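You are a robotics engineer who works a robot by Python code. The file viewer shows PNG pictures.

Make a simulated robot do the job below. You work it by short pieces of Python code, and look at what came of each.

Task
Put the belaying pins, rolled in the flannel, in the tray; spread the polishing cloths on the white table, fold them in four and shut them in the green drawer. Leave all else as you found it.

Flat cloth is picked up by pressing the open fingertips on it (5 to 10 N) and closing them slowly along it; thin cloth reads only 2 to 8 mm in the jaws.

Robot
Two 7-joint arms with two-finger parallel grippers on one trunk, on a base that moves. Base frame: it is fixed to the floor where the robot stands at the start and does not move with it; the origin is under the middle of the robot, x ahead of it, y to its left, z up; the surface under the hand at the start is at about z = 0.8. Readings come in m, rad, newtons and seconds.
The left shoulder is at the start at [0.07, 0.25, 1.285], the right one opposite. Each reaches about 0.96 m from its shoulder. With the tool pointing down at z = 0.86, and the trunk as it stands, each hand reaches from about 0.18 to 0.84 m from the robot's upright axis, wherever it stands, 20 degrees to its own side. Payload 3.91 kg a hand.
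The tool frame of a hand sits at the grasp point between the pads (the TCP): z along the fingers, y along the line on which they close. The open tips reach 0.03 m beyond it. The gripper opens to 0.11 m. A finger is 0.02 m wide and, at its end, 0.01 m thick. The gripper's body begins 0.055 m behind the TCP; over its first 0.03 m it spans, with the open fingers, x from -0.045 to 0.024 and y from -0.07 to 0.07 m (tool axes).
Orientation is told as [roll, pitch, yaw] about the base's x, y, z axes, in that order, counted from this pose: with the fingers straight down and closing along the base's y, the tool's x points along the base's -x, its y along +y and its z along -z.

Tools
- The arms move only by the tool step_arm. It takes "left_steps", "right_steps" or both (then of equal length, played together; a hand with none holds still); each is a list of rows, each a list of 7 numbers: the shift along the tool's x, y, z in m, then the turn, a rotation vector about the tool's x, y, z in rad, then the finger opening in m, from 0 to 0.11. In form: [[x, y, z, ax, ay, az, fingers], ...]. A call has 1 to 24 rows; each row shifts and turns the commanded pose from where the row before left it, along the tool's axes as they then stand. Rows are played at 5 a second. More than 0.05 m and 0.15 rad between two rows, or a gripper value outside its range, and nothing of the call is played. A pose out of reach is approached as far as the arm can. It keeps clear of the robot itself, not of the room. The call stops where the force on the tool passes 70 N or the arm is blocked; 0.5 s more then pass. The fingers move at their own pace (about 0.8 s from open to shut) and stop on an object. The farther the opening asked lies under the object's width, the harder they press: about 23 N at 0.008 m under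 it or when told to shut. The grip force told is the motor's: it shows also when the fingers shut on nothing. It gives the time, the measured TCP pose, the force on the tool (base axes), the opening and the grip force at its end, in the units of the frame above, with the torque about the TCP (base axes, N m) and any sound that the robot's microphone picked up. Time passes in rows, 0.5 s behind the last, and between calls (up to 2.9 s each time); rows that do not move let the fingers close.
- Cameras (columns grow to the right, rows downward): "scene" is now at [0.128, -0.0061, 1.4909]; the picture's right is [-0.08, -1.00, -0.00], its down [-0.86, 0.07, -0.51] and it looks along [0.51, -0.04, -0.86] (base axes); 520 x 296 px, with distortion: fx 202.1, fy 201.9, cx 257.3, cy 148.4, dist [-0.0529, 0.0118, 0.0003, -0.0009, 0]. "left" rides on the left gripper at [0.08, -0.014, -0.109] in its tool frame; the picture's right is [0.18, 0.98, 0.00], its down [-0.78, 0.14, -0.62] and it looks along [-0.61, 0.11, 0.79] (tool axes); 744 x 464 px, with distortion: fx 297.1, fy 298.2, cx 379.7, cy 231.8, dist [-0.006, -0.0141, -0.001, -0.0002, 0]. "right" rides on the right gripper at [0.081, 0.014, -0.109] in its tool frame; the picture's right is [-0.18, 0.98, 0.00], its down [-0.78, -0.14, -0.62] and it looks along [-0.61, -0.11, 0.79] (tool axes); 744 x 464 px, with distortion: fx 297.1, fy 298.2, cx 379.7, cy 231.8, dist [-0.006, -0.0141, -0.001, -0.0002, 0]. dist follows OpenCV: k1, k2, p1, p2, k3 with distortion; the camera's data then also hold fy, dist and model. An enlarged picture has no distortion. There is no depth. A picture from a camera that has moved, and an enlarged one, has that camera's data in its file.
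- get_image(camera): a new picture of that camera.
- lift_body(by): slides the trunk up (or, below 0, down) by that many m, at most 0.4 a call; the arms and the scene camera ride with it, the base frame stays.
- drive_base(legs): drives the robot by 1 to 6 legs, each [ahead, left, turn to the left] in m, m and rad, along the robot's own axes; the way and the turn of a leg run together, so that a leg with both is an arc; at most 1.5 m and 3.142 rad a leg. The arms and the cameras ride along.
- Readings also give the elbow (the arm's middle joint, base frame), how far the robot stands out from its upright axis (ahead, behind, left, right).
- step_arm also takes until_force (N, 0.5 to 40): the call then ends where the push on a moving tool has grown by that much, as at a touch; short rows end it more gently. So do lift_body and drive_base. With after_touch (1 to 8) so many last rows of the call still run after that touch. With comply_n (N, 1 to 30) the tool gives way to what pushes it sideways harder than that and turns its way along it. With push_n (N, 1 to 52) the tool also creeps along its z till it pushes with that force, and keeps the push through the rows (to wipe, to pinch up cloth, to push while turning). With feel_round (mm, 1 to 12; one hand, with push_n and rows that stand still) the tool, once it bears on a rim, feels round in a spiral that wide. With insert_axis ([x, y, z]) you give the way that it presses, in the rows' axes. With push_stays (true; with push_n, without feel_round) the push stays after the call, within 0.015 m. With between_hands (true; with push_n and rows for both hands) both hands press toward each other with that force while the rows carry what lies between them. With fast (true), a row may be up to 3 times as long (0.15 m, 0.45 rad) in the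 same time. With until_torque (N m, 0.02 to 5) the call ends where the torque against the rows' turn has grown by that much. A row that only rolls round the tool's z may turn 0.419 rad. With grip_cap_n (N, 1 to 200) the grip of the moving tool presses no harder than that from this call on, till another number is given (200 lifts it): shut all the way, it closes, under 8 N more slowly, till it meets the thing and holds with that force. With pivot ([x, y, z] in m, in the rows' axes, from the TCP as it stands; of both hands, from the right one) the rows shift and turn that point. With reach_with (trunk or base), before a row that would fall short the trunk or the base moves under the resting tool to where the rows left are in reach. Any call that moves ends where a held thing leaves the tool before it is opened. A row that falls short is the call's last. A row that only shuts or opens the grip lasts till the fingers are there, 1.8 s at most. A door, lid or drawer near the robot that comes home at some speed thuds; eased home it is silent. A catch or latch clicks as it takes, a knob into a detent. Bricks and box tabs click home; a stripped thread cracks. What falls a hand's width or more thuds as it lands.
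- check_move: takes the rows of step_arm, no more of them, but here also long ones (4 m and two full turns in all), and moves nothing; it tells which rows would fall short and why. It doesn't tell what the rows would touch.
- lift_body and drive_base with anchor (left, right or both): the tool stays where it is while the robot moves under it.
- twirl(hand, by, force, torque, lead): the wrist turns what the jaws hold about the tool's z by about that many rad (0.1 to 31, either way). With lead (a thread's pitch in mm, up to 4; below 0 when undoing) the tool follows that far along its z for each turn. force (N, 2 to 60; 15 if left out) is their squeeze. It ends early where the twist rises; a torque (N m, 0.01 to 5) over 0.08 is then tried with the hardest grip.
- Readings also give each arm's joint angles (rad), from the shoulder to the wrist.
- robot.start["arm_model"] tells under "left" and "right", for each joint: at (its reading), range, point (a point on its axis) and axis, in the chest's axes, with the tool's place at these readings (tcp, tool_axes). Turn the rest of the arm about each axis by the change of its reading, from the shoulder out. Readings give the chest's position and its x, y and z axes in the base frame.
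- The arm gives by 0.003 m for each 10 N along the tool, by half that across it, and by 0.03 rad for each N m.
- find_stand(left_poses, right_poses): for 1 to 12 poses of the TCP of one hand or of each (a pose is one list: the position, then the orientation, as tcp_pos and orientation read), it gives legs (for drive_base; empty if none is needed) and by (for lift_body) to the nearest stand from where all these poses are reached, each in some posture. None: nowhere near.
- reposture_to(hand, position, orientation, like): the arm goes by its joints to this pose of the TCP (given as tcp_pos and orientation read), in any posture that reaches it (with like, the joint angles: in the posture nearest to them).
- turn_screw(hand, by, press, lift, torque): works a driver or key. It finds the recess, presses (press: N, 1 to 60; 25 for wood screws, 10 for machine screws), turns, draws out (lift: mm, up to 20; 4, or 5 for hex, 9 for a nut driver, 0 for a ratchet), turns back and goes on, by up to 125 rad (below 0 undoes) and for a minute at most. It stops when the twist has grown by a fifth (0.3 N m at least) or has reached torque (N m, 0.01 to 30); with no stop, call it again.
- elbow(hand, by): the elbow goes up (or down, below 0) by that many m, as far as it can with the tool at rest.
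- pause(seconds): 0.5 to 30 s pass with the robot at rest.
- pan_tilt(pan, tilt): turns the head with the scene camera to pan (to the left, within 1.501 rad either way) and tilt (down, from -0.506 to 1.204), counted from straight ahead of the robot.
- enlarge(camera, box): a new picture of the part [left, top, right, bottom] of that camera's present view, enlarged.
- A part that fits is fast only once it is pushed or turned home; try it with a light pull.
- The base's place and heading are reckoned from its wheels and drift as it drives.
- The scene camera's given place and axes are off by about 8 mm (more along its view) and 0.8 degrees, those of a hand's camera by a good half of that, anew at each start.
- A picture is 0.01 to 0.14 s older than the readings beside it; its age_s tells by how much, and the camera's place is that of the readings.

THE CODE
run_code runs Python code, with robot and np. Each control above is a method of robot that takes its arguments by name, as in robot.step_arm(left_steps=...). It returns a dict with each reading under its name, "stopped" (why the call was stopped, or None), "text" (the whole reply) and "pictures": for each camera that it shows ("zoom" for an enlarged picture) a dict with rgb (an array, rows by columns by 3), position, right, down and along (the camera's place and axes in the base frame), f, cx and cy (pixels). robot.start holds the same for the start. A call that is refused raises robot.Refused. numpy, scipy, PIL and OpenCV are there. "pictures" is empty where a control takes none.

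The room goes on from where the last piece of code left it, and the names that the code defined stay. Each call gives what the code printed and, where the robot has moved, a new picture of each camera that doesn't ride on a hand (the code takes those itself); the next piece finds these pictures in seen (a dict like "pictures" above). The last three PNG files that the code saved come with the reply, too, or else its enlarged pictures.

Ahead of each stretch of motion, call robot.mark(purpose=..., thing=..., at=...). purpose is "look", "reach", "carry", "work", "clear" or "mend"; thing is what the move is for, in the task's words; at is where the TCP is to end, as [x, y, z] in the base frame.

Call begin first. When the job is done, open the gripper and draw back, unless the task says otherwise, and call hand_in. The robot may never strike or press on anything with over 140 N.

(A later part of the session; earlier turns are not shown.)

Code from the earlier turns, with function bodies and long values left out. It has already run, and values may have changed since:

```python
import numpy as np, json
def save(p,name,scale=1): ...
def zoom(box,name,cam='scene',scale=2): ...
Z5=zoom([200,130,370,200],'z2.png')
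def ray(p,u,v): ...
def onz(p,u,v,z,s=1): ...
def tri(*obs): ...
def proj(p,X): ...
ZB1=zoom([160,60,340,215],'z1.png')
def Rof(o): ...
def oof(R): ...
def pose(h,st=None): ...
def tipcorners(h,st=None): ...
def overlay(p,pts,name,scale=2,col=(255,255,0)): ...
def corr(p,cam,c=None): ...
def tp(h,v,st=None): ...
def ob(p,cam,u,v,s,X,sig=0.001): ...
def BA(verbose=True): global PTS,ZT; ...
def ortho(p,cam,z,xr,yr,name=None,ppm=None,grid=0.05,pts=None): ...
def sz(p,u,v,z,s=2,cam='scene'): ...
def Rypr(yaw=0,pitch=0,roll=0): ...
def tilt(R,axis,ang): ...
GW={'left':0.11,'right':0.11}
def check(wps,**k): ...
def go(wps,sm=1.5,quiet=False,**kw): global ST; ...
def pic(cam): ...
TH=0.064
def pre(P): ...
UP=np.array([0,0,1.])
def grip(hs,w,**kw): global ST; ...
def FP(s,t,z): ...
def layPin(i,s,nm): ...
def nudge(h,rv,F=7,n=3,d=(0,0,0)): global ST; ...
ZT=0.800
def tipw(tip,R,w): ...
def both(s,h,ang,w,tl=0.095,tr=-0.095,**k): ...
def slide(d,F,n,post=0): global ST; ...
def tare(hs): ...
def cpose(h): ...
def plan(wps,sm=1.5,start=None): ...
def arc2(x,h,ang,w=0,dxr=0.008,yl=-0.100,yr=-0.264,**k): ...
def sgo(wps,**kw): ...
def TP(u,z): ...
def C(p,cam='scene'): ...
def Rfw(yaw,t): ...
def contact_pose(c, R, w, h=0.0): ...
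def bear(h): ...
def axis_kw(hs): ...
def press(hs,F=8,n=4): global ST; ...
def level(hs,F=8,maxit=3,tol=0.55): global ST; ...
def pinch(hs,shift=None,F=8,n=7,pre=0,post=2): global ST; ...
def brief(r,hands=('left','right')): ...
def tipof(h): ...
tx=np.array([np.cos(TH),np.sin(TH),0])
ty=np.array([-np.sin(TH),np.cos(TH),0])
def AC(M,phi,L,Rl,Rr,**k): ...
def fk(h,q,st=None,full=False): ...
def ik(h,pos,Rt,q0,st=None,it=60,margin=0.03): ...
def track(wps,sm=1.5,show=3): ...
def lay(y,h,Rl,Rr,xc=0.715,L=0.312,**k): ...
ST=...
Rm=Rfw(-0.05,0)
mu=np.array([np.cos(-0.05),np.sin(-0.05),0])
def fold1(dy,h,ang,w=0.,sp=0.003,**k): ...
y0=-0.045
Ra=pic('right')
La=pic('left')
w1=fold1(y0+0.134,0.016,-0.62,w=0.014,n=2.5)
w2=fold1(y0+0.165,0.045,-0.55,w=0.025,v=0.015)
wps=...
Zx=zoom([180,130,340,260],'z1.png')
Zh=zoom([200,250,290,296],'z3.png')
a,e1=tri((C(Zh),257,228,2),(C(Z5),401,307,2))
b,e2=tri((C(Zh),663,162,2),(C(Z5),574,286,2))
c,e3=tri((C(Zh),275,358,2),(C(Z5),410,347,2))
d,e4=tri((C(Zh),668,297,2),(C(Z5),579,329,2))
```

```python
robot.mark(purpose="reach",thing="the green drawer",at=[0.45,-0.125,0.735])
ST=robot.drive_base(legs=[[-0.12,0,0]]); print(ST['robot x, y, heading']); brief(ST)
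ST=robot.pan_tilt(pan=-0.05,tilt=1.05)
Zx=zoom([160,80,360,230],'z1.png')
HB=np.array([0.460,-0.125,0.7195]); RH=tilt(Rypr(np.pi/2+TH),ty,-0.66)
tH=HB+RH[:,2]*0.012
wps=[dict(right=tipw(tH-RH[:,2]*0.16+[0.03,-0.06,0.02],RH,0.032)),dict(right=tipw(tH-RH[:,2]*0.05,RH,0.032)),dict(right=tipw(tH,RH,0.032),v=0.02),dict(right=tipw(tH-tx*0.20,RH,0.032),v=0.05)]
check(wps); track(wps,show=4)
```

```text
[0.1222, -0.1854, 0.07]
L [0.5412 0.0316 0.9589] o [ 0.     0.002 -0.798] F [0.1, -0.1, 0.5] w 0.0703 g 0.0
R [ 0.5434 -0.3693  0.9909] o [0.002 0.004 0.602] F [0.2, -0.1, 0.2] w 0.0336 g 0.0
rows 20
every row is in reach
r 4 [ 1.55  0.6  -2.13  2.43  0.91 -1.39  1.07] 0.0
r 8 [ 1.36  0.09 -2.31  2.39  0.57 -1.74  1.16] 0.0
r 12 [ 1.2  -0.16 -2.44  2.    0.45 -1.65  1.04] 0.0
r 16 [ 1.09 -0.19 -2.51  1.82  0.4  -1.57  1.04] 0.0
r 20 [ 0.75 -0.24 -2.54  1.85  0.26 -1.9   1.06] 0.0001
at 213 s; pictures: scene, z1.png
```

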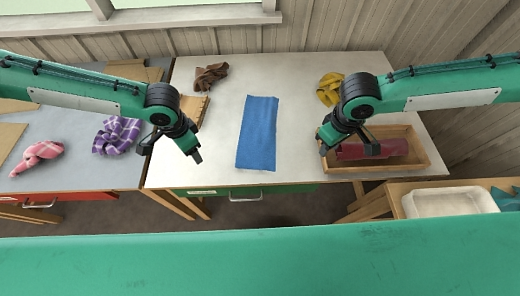

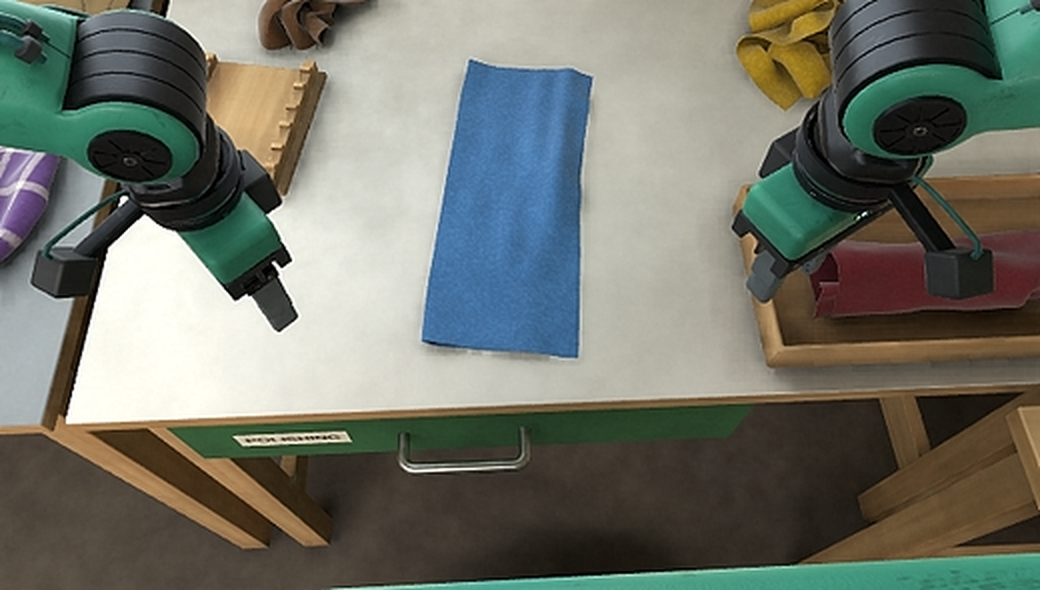

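```python
print(sz(Zx,465,466,0.7195),sz(Zx,422,341,0.803),sz(Zx,578,357,0.803),sz(Zx,470,60,0.803),sz(Zx,592,76,0.803))
Zh=zoom([215,180,275,212],'z3.png')
```

```text
[ 0.4602 -0.124   0.7195] [ 0.5548 -0.0832  0.803 ] [ 0.542  -0.2296  0.803 ] [ 0.9123 -0.1094  0.803 ] [ 0.89   -0.2507  0.803 ]
at 213 s; pictures: z3.png
```

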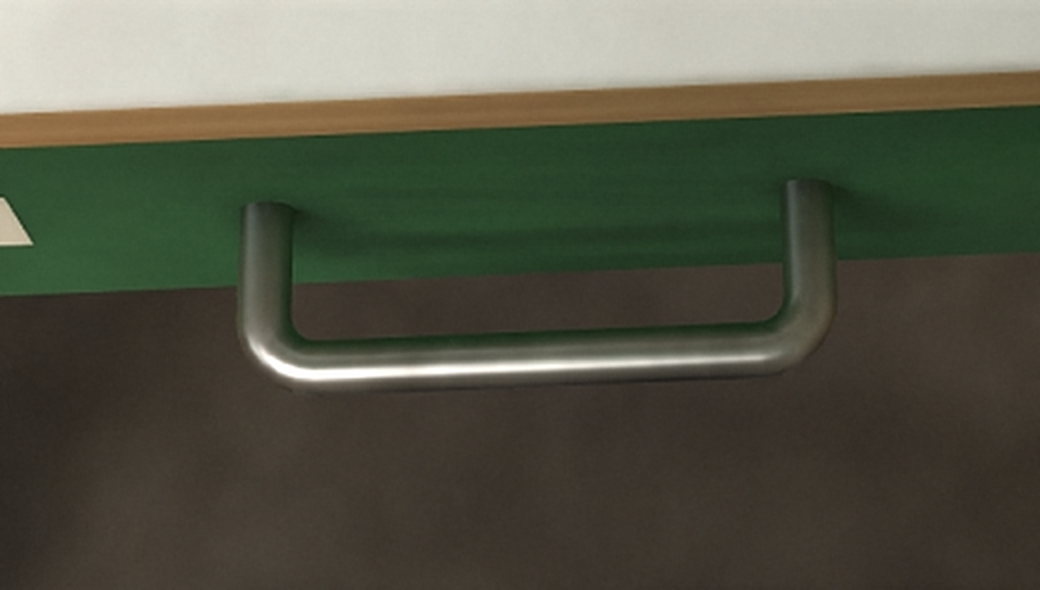

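```python
R2=Rypr(-np.pi/2-0.06); P2=np.array([0.7235,-0.168,0.807])
robot.mark(purpose="reach",thing="the green drawer's handle",at=tipw(tH,RH,0)[0].tolist())
wps=[dict(right=tipw(tH-RH[:,2]*0.16+[0.03,-0.06,0.02],RH,0.032),left=tipw(P2+[-0.05,0.10,0.11],Rypr(-1.3),0.07)),
     dict(right=tipw(tH-RH[:,2]*0.05,RH,0.032),left=tipw(P2+[0,0.0,0.07],R2,0.07))]
r=sgo(wps)
Ra=pic('right'); overlay(C(Ra,'right'),[HB,HB+ty*0.03,HB-ty*0.03],'r.png',1)
```

```text
NOT MOVED: right hand would fall short: row 9 (row 9: the arm would meet the robot's body; short by 0.006 m and 0.035 rad; another posture of the arm reaches the last pose; with reach_with the robot looks for a place from which the rows are in reach)
at 213 s; pictures: scene, r.png
```

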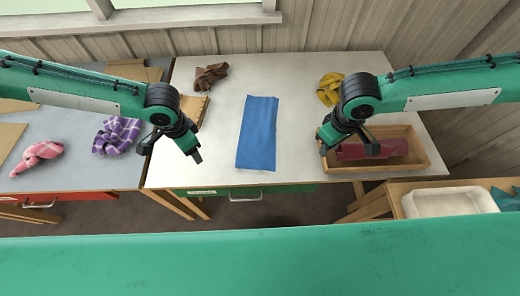

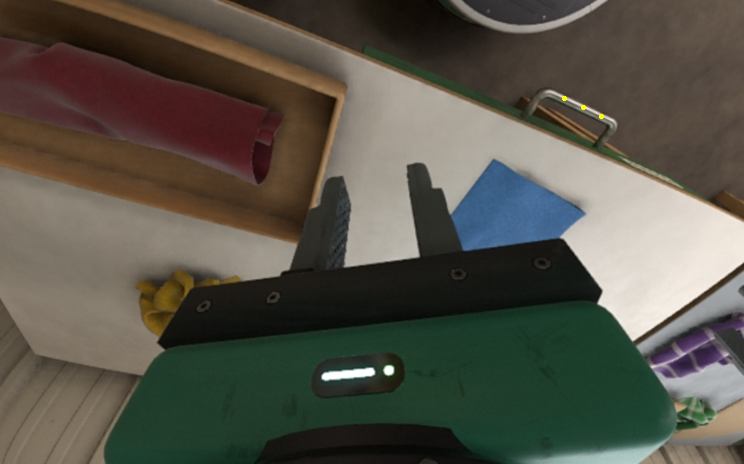

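```python
wps=[dict(right=tipw(tH-RH[:,2]*0.16+[0.03,-0.06,0.02],RH,0.032)),dict(right=tipw(tH-RH[:,2]*0.05,RH,0.032)),dict(right=tipw(tH,RH,0.032),v=0.018)]
r=sgo(wps)
if r and not r['stopped']:
    grip('right',0.0)
Ra=pic('right'); save(Ra,'r.png',1)
```

```text
rows 16
R [ 0.4486 -0.1247  0.7332] o [-0.662  0.002  1.637] F [0.6, -0.7, 0.4] w 0.0336 g 0.0
R [ 0.4497 -0.125   0.7339] o [-0.661  0.005  1.641] F [1.3, -0.1, 1.0] w 0.0118 g 22.8
at 218 s; pictures: scene, r.png
```

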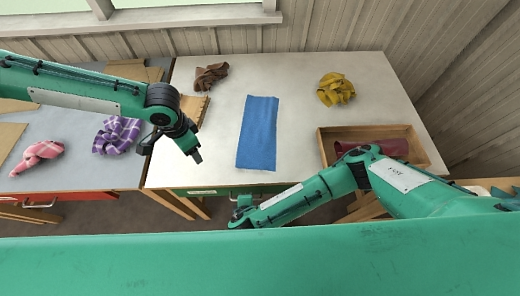

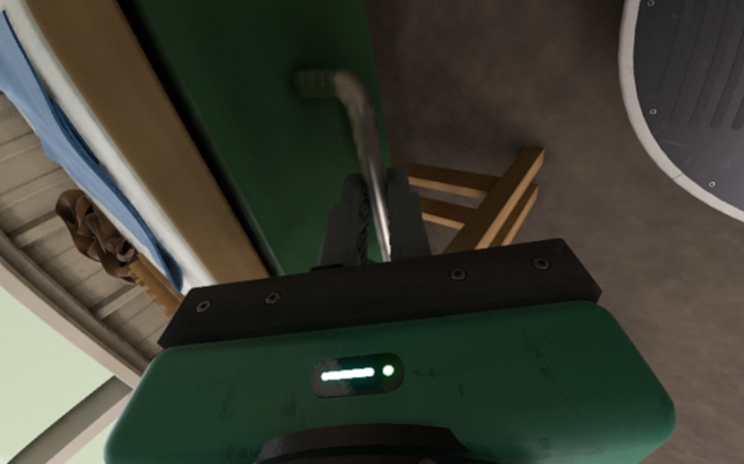

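```python
p0,R=pose('right')
robot.mark(purpose="work",thing="the green drawer",at=(p0-tx*0.21).tolist())
check([dict(right=(p0-tx*0.21,R,0),v=0.02)])
r=go([dict(right=(p0-tx*0.02,R,0),v=0.008),dict(right=(p0-tx*0.16,R,0),v=0.02)],comply_n=8)
print(ST['right_joint angles'],ST['right_elbow'])
Ra=pic('right'); save(Ra,'r.png',1)
```

```text
rows 12
every row is in reach
rows 11
R [ 0.2937 -0.1355  0.7337] o [-0.674  0.009  1.637] F [10.5, -2.9, 4.6] w 0.0118 g 23.1
[0.51, 0.096, -2.154, 1.854, -0.195, -1.871, 0.538] [0.3949, -0.4349, 0.9322]
at 221 s; pictures: scene, r.png
```

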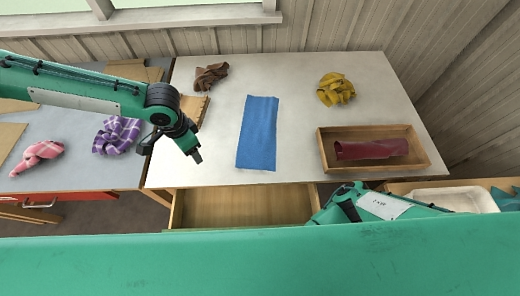

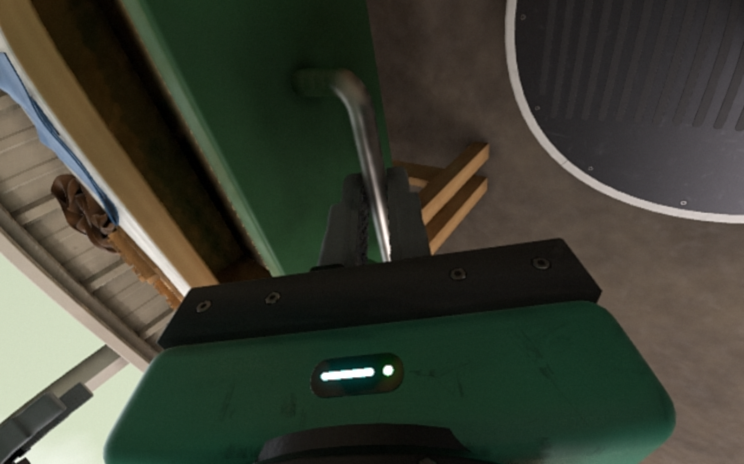

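```python
rows=[[*map(float,pose('right')[1].T@(-tx*0.011)),0,0,0,0]]*5
ST=robot.step_arm(right_steps=rows,until_force=18); brief(ST,['right']); print(ST['right_joint angles'])
Zd=zoom([150,165,330,250],'z1.png')
```

```text
R [ 0.2389 -0.1391  0.7338] o [-0.67   0.009  1.635] F [10.5, -2.2, 1.5] w 0.0118 g 22.8
[0.325, 0.124, -2.107, 1.836, -0.377, -1.902, 0.447]
at 224 s; pictures: scene, z1.png
```

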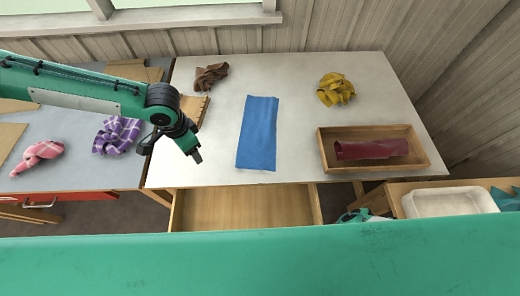

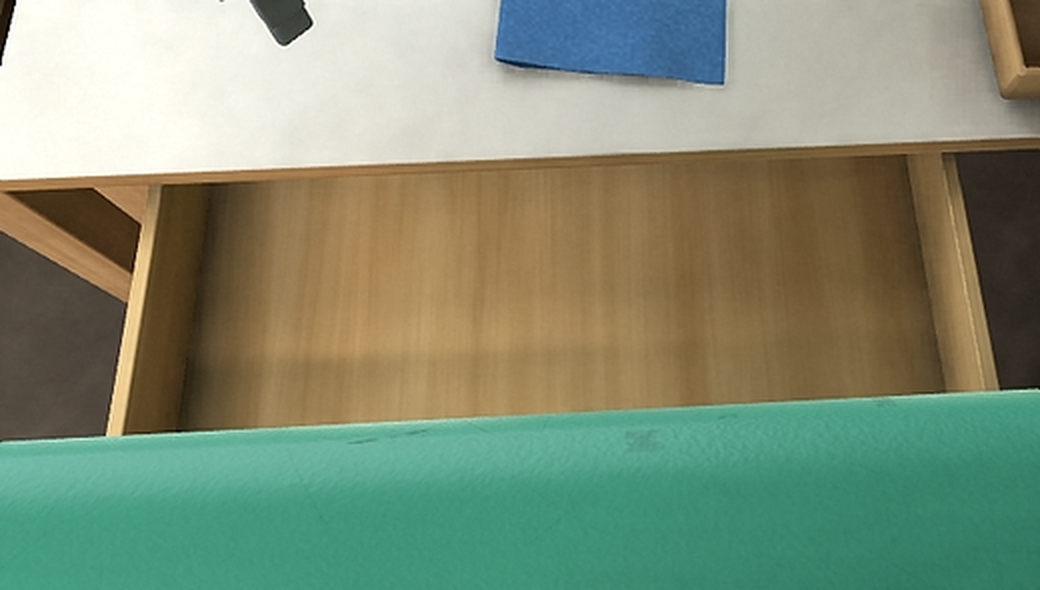

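```python
for z in (0.685,0.695): print('floor',z,sz(Zd,207,190,z),sz(Zd,181,428,z),sz(Zd,907,158,z),sz(Zd,945,390,z))
for z in (0.75,0.76,0.77): print('top',z,sz(Zd,162,187,z),sz(Zd,122,433,z),sz(Zd,943,156,z),sz(Zd,985,388,z))
p,R=pose('right')
robot.mark(purpose="clear",thing="the green drawer",at=[0.62,-0.48,0.98])
GW['right']=0.012
wps=[dict(right=(p-tx*0.002,R,0.036),n=3),dict(right=(p-R[:,2]*0.035+UP*0.01,R,0.036),v=0.02),dict(right=([0.29,-0.20,0.86],tilt(Rypr(np.pi/2+TH),ty,-0.4),0.036)),
     dict(right=([0.45,-0.38,0.95],tilt(Rypr(1.0),ty,-0.2),0.04)),dict(right=([0.64,-0.50,0.98],Rfw(0.4,0.2),0.04))]
r=sgo(wps); print(ST['right_joint angles'],ST['right_elbow'])
if r:
    robot.mark(purpose="reach",thing="the blue polishing cloth's middle",at=(P2+UP*0.03).tolist())
    r=sgo([dict(left=tipw(P2+[-0.01,0.01,0.06],R2,0.07)),dict(left=tipw(P2+UP*0.002,R2,0.07),v=0.02)])
    if r:
        tare(['left']); press('left',9,4); print(level(['left'],F=9))
La=pic('left'); save(La,'l.png',1)
```

```text
floor 0.685 [0.5003 0.1313 0.685 ] [0.3427 0.1154 0.685 ] [ 0.5367 -0.369   0.685 ] [ 0.3794 -0.379   0.685 ]
floor 0.695 [0.4972 0.1273 0.695 ] [0.3416 0.1117 0.695 ] [ 0.5332 -0.3666  0.695 ] [ 0.3778 -0.3765  0.695 ]
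top 0.75 [0.4816 0.1357 0.75  ] [0.332  0.1255 0.75  ] [ 0.5157 -0.3773  0.75  ] [ 0.3711 -0.3866  0.75  ]
top 0.76 [0.4785 0.1313 0.76  ] [0.3309 0.1213 0.76  ] [ 0.5121 -0.3746  0.76  ] [ 0.3696 -0.3838  0.76  ]
top 0.77 [0.4754 0.127  0.77  ] [0.3299 0.1171 0.77  ] [ 0.5085 -0.3718  0.77  ] [ 0.368  -0.3809  0.77  ]
NOT MOVED: right hand would fall short: row 10, 11, 12, 13, 14, 15, 16, 17, 18, 19, 20, 21 (row 10: the arm would meet the robot's body; short by 0.015 m and 0.035 rad; another posture of the arm reaches the last pose; with reach_with the robot looks for a place from which the rows are in reach)
[0.325, 0.124, -2.107, 1.836, -0.377, -1.902, 0.447] [0.328, -0.451, 0.905]
at 224 s; pictures: scene, l.png
```

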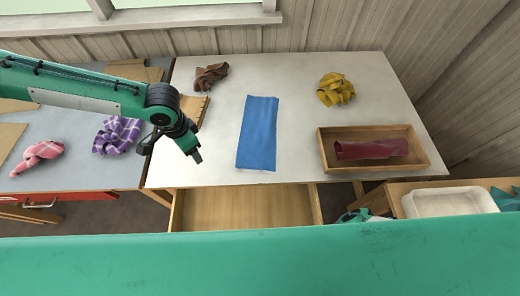

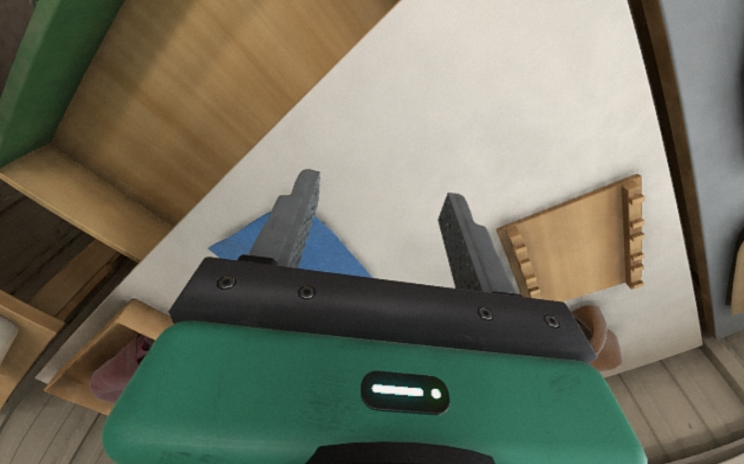

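```python
cands={'a':[dict(right=tipw([0.255,-0.15,0.80],R,0.036),v=0.03),dict(right=tipw([0.42,-0.22,0.825],R,0.036)),dict(right=([0.53,-0.36,0.93],tilt(Rypr(1.1),ty,-0.35),0.04)),dict(right=([0.64,-0.50,0.98],Rfw(0.4,0.2),0.04))],
       'b':[dict(right=tipw([0.25,-0.16,0.80],R,0.036),v=0.03),dict(right=tipw([0.36,-0.30,0.82],R,0.036)),dict(right=([0.50,-0.42,0.93],tilt(Rypr(1.1),ty,-0.35),0.04)),dict(right=([0.64,-0.50,0.98],Rfw(0.4,0.2),0.04))]}
head=[dict(right=(p-tx*0.002,R,0.036),n=3),dict(right=(p-R[:,2]*0.03+UP*0.008,R,0.036),v=0.02)]
for k_,c_ in cands.items(): print(k_); check(head+c_)
```

```text
a
rows 23
every row is in reach
b
rows 23
right hand would fall short: row 14, 15, 16, 17, 18 (row 14: joint 4 at its end (1 is at the shoulder); short by 0.012 m and 0.035 rad; another posture of the arm reaches the last pose; with reach_with the robot looks for a place from which the rows are in reach)
at 224 s; pictures: scene
```

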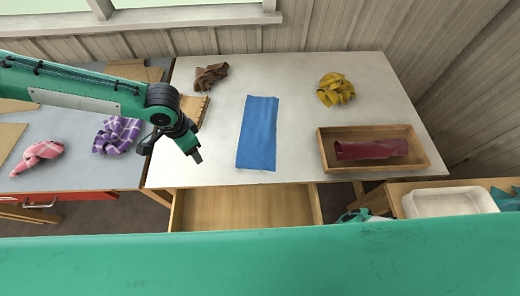

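```python
c_=[dict(right=tipw([0.245,-0.145,0.81],R,0.03),v=0.03),dict(right=tipw([0.42,-0.22,0.835],R,0.03)),dict(right=([0.53,-0.36,0.935],tilt(Rypr(1.1),ty,-0.35),0.04)),dict(right=([0.64,-0.50,0.98],Rfw(0.4,0.2),0.04))]
r=sgo(head+c_); print(ST['right_joint angles'],ST['right_elbow'])
if r and not r['stopped']:
    robot.mark(purpose="reach",thing="the blue polishing cloth's middle",at=(P2+UP*0.03).tolist())
    r=sgo([dict(left=tipw(P2+[-0.01,0.01,0.06],R2,0.07)),dict(left=tipw(P2+UP*0.002,R2,0.07),v=0.02)])
    if r:
        tare(['left']); press('left',9,4); print(level(['left'],F=9))
La=pic('left'); save(La,'l.png',1)
```

```text
rows 23
R [ 0.637  -0.5024  0.9743] o [ 0.015 -0.199  0.396] F [0.0, -0.3, 0.4] w 0.0407 g 0.2
[0.255, 0.864, -0.251, 2.093, 0.946, -1.747, 0.257] [0.316, -0.7211, 1.0369]
rows 11
L [ 0.724  -0.167   0.8387] o [ 0.001  0.    -1.627] F [-0.2, 0.1, 0.5] w 0.0703 g 0.0
L [ 0.7245 -0.1665  0.8307] o [ 0.     0.    -1.627] F [-0.1, 0.8, 9.7] w 0.0703 g 0.1
left bear -0.76 [0.1 0.7 9.2]
left bear -0.25 [-0.4  1.   7.9]
True
at 235 s; pictures: scene, l.png
```

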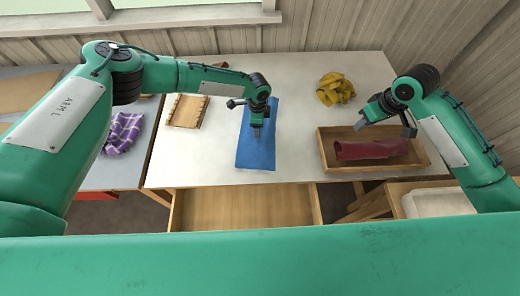

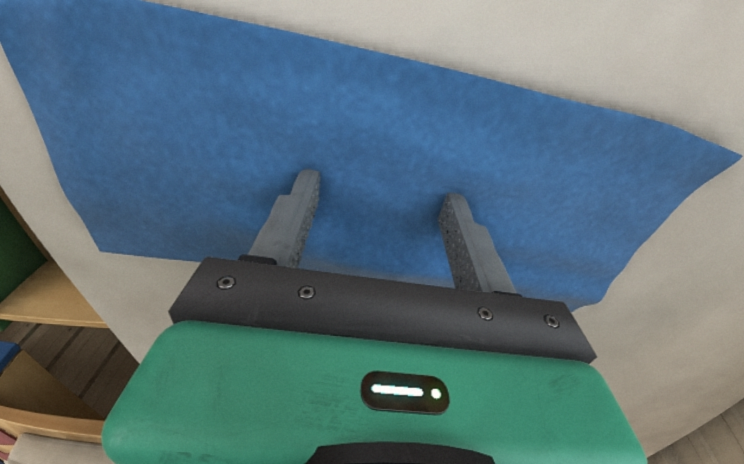

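```python
robot.mark(purpose="work",thing="the blue polishing cloth",at=pose('left')[0].tolist())
pinch('left',n=9,F=9); print(ST['clock'])
La=pic('left'); save(La,'l.png',1)
Zx=zoom([205,85,315,180],'z1.png')
Ra=pic('right'); save(Ra,'r.png',1)
```

```text
L [ 0.7242 -0.1674  0.8304] o [-0.009  0.002 -1.627] F [-2.7, 0.7, 10.4] w 0.0046 g 23.5
239.7
at 240 s; pictures: scene, l.png, z1.png, r.png
```

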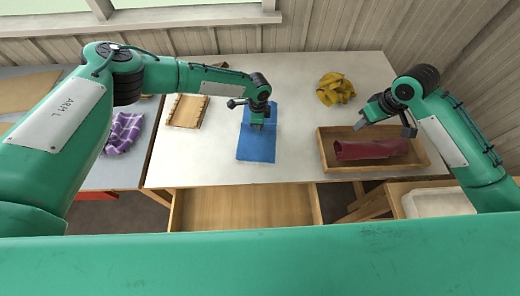

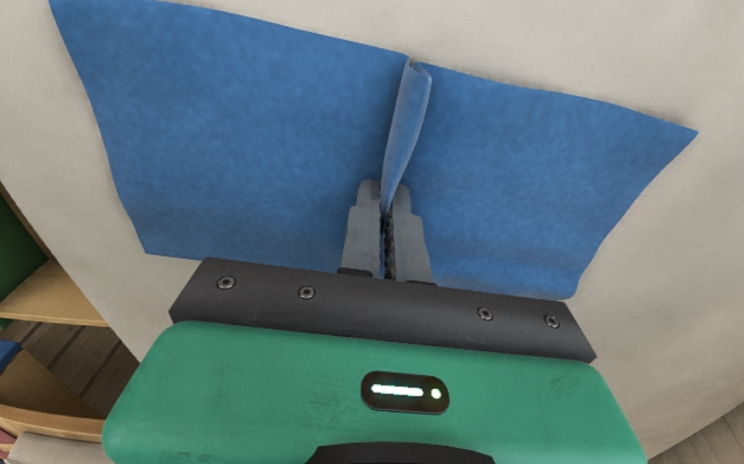

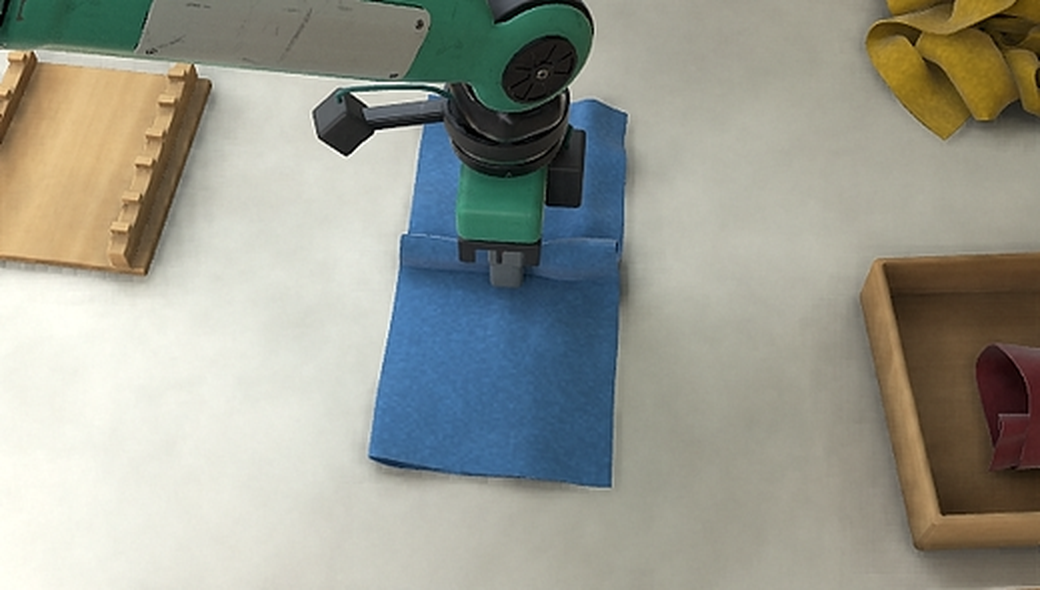

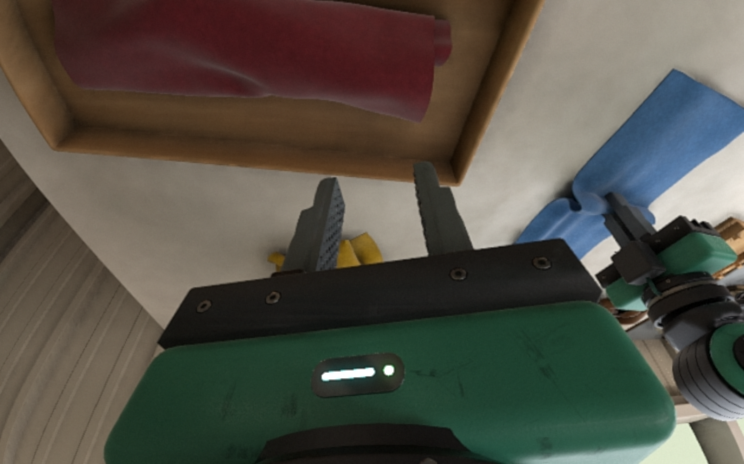

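```python
R0y=Rfw(TH,0)
def TT(x,y,z): return np.array([x,-0.17,z])+ty*(y+0.17)
t0=tipof('left')
wps=[dict(left=tipw(t0+UP*0.003,R2,0),n=2),dict(left=tipw(t0+UP*0.10,R2,0),v=0.025),dict(left=tipw([0.70,-0.19,ZT+0.175],Rypr(-1.1),0),v=0.025),dict(left=tipw(TT(0.62,-0.245,ZT+0.17),R0y,0),v=0.025,w=0.12)]
robot.mark(purpose="work",thing="the blue polishing cloth",at=TT(0.62,-0.07,0.835).tolist())
r=sgo(wps)
La=pic('left'); save(La,'l.png',1)
Zx=zoom([205,85,335,200],'z1.png')
Ra=pic('right'); save(Ra,'r.png',1)
```

```text
rows 21
L [ 0.6238 -0.2441  1.001 ] o [ 0.    -0.005  0.058] F [0.2, 0.0, -0.1] w 0.0042 g 23.2
at 245 s; pictures: scene, l.png, z1.png, r.png
```

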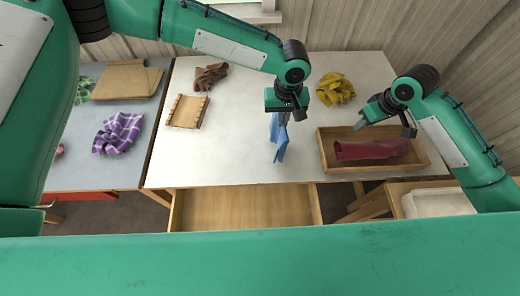

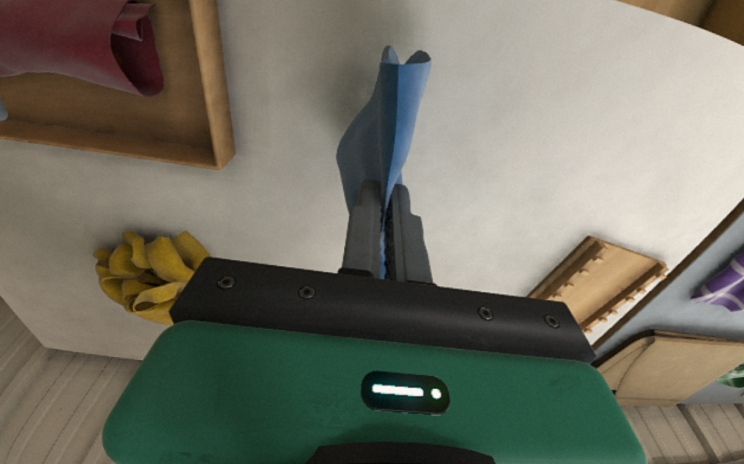

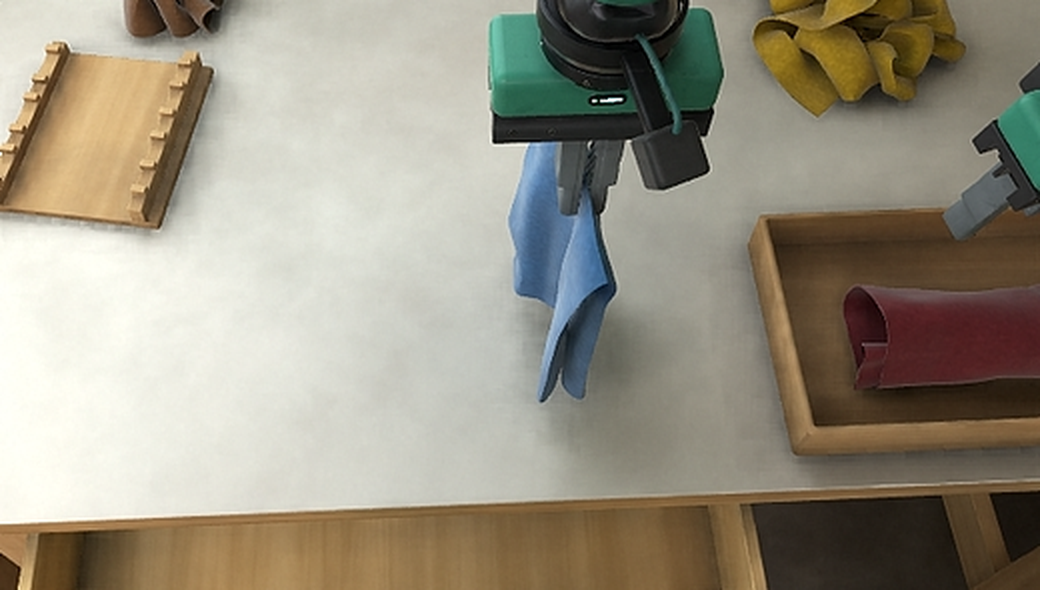

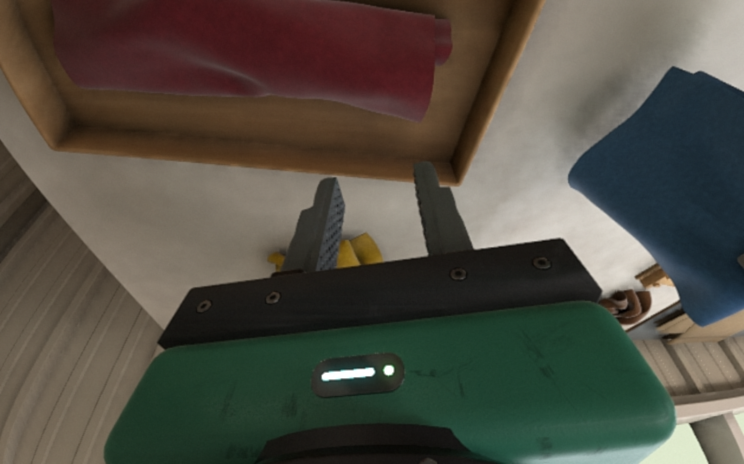

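```python
def lay1(h,x,y,z,ang,w=0.,R=None,**k): return {h:tipw(TT(x,y,z),tilt(R0y if R is None else R,tx,ang),w),**k}
wps=[lay1('left',0.62,-0.228,ZT+0.138,-0.03,v=0.015),lay1('left',0.62,-0.145,ZT+0.065,-0.33,v=0.02),lay1('left',0.62,-0.065,ZT+0.013,-0.65,v=0.018)]
r=sgo(wps)
La=pic('left'); save(La,'l.png',1)
Zx=zoom([195,105,315,200],'z1.png')
```

```text
rows 16
L [ 0.6116 -0.0472  0.836 ] o [-0.649  0.     0.065] F [-0.3, 0.0, 0.0] w 0.0042 g 23.5
at 250 s; pictures: scene, l.png, z1.png
```

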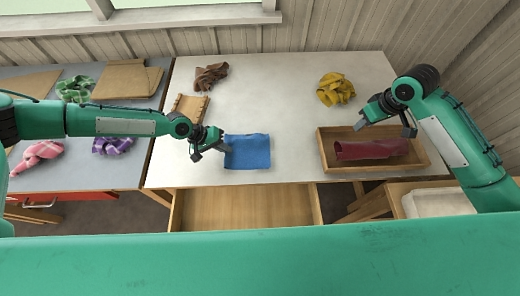

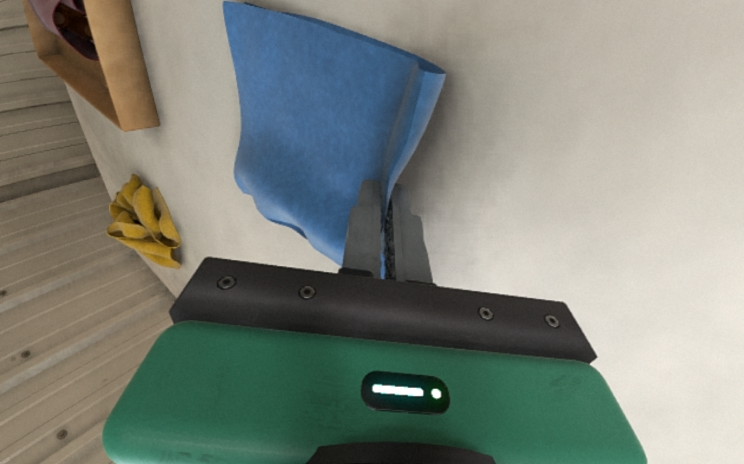

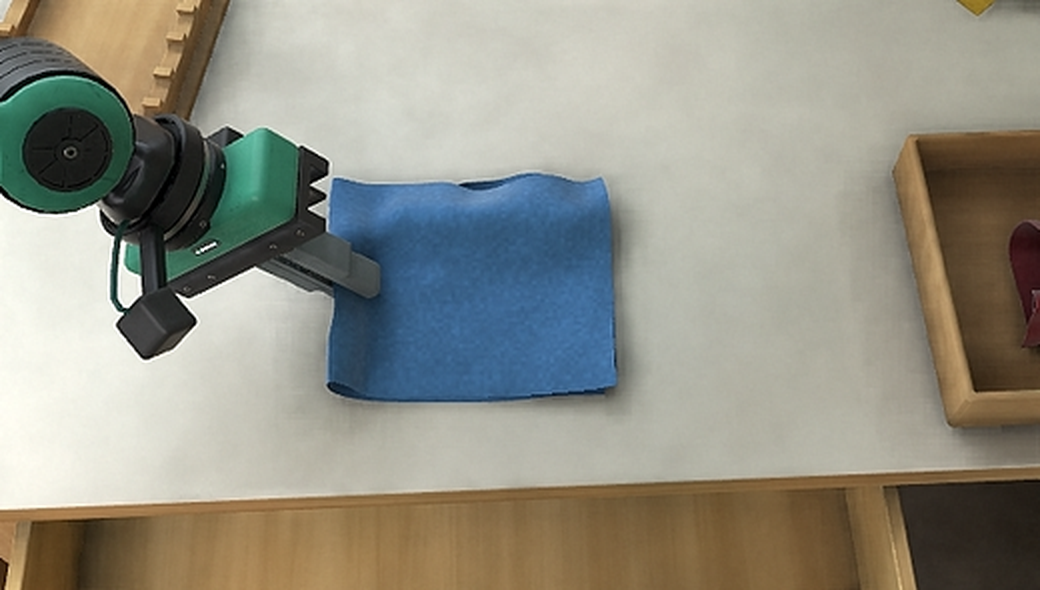

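```python
robot.mark(purpose="clear",thing="the blue polishing cloth",at=TT(0.62,-0.06,0.88).tolist())
GW['left']=0.004
wps=[lay1('left',0.62,-0.062,ZT+0.018,-0.65,w=0.018,n=2.5),lay1('left',0.62,-0.025,ZT+0.042,-0.55,w=0.03,v=0.014),lay1('left',0.62,-0.06,ZT+0.06,0,w=0.045,v=0.02)]
r=sgo(wps)
La=pic('left'); save(La,'l.png',1)
Zx=zoom([195,105,315,200],'z1.png'); ortho(La,'left',0.806,[0.52,0.72],[-0.24,0.0],'z2.png',grid=0.02)
```

```text
rows 12
L [ 0.6131 -0.0592  0.8892] o [-0.004 -0.002  0.066] F [-0.3, 0.2, 0.2] w 0.0439 g 0.0
at 254 s; pictures: scene, l.png, z1.png, z2.png
```

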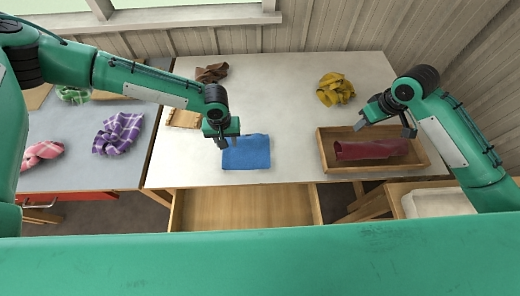

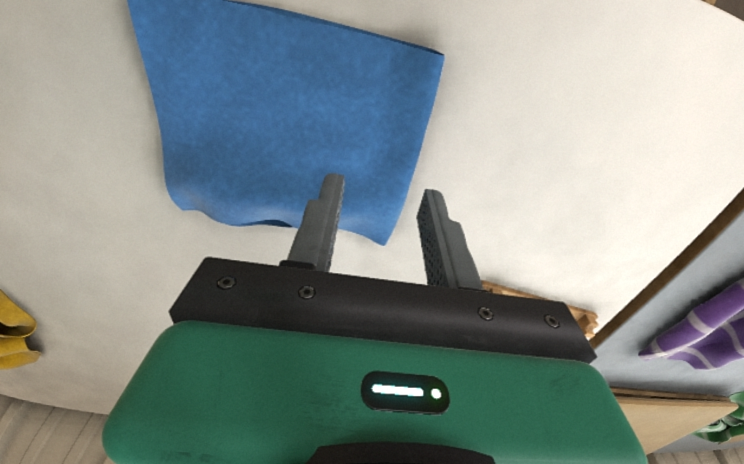

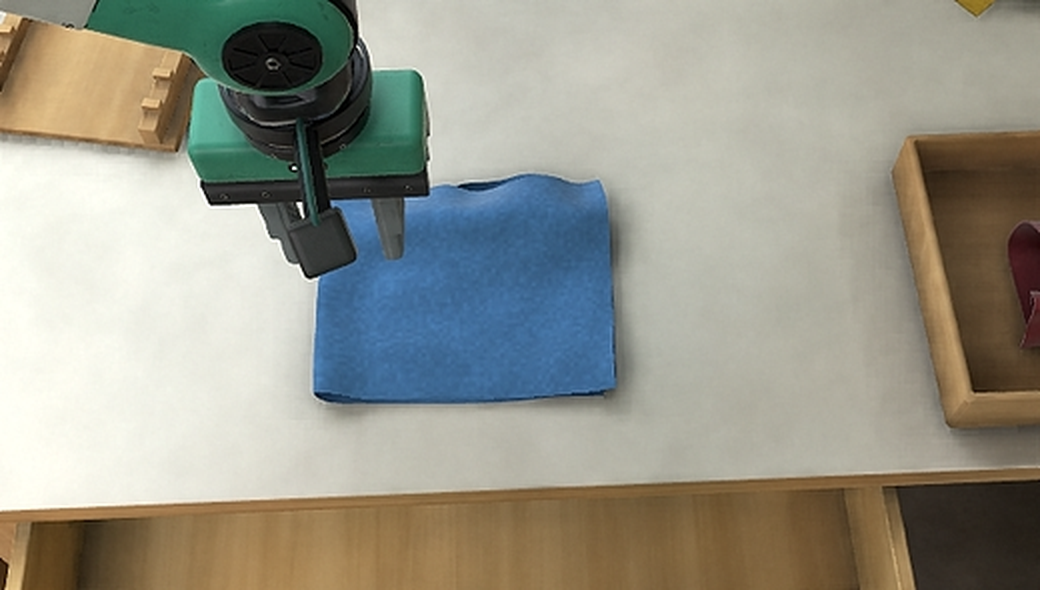

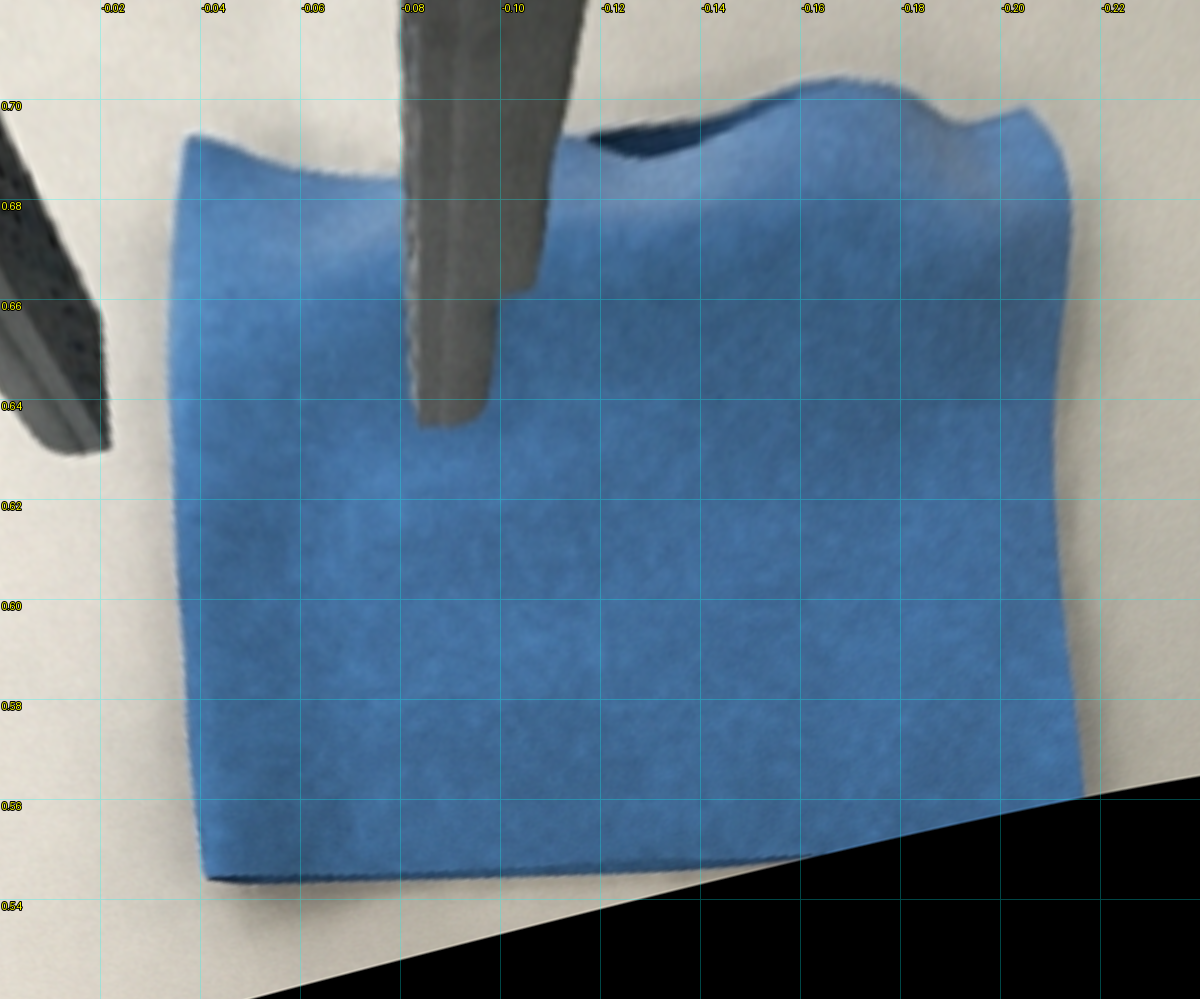

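```python
P3=np.array([0.617,-0.071,0.811])
robot.mark(purpose="reach",thing="the folded blue polishing cloth",at=(P3+UP*0.025).tolist())
r=sgo([dict(left=tipw(P3+UP*0.02,R0y,0.045),v=0.02),dict(left=tipw(P3,R0y,0.045),v=0.015)])
tare(['left']); press('left',9,4); ok=level(['left'],F=9); print(ok)
if ok: pinch('left',n=6,F=9,shift=-ty*0.012)
La=pic('left'); save(La,'l.png',1)
Zx=zoom([195,105,315,200],'z1.png')
```

```text
rows 5
L [ 0.6172 -0.072   0.8416] o [-0.002  0.     0.066] F [0.3, 0.2, 0.2] w 0.0439 g 0.0
L [ 0.6171 -0.0724  0.8341] o [0.004 0.    0.067] F [0.4, 1.4, 9.3] w 0.0441 g 1.0
left bear 1.04 [0.1 1.2 9.1]
left bear 0.94 [ 0.   1.1 10.5]
left bear 0.59 [-0.3  1.5 10. ]
left bear 0.62 [0.9 1.  9.1]
False
at 260 s; pictures: scene, l.png, z1.png
```

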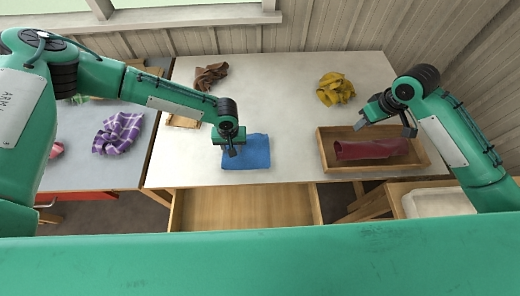

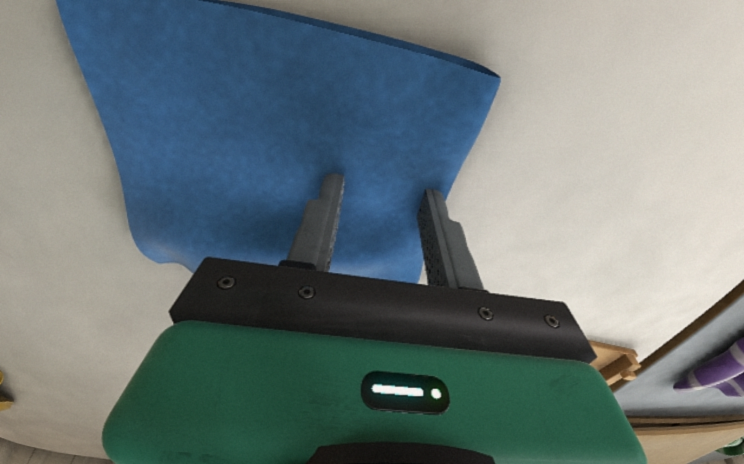

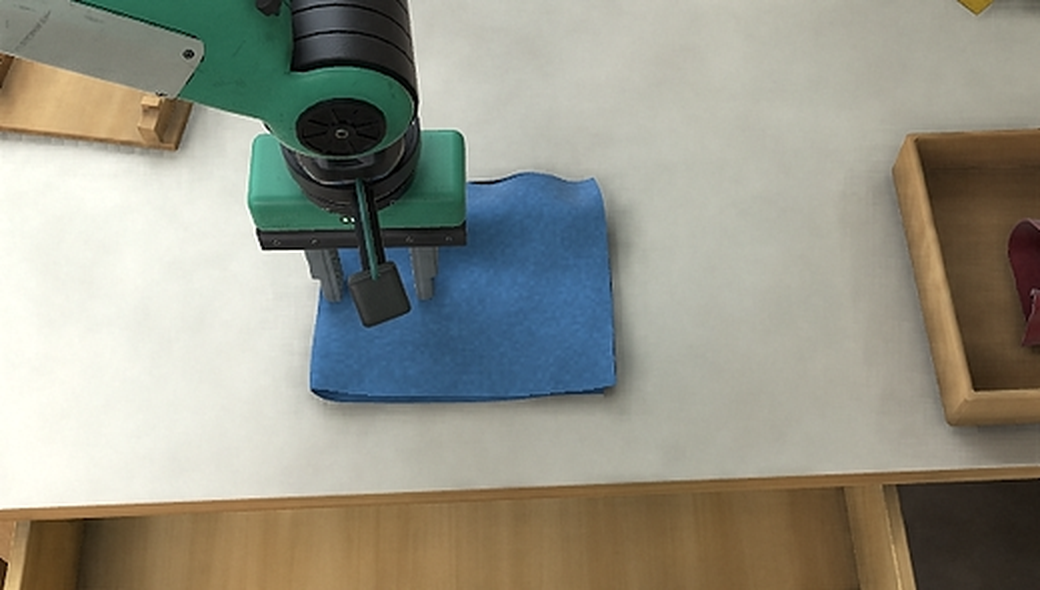

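```python
print(ST['left_orientation'])
robot.mark(purpose="work",thing="the folded blue polishing cloth",at=(pose('left')[0]-ty*0.012).tolist())
pinch('left',n=6,F=9,shift=-ty*0.012)
La=pic('left'); save(La,'l.png',1)
Zx=zoom([195,105,315,200],'z1.png')
```

```text
[0.03, -0.002, 0.063]
L [ 0.6177 -0.0841  0.834 ] o [ 0.031 -0.002  0.059] F [0.6, 2.4, 8.1] w 0.0071 g 5.3
at 261 s; pictures: scene, l.png, z1.png
```

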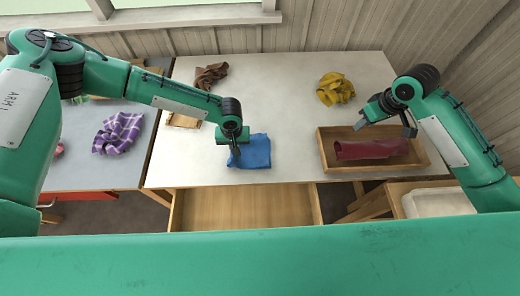

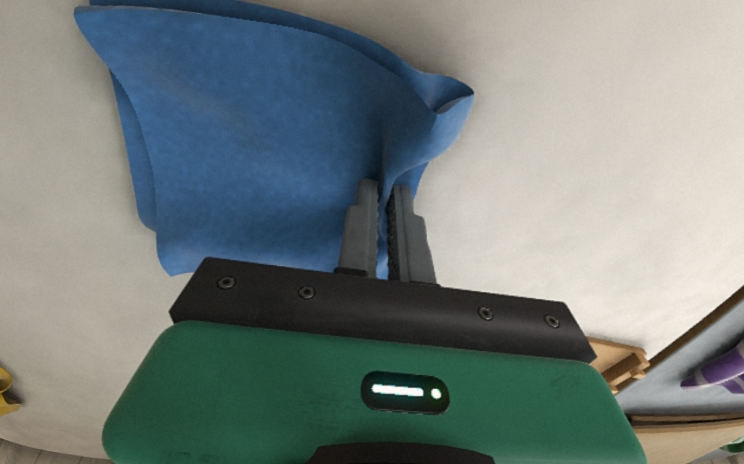

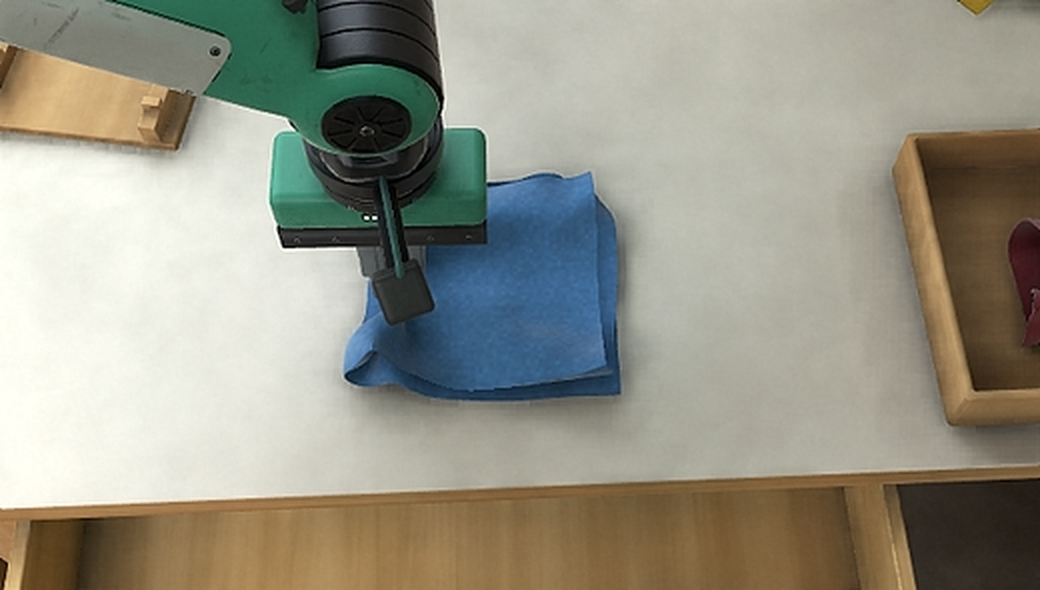

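```python
Lz=zoom([300,30,520,230],'l.png',cam='left',scale=1.5)
Zy=zoom([222,145,262,175],'z1.png')
r=robot.pause(seconds=0.8); ST=r; brief(r,['left'])
```

```text
L [ 0.6177 -0.0841  0.834 ] o [ 0.031 -0.002  0.059] F [0.6, 2.6, 8.8] w 0.0073 g 5.1
at 262 s; pictures: scene, l.png, z1.png
```

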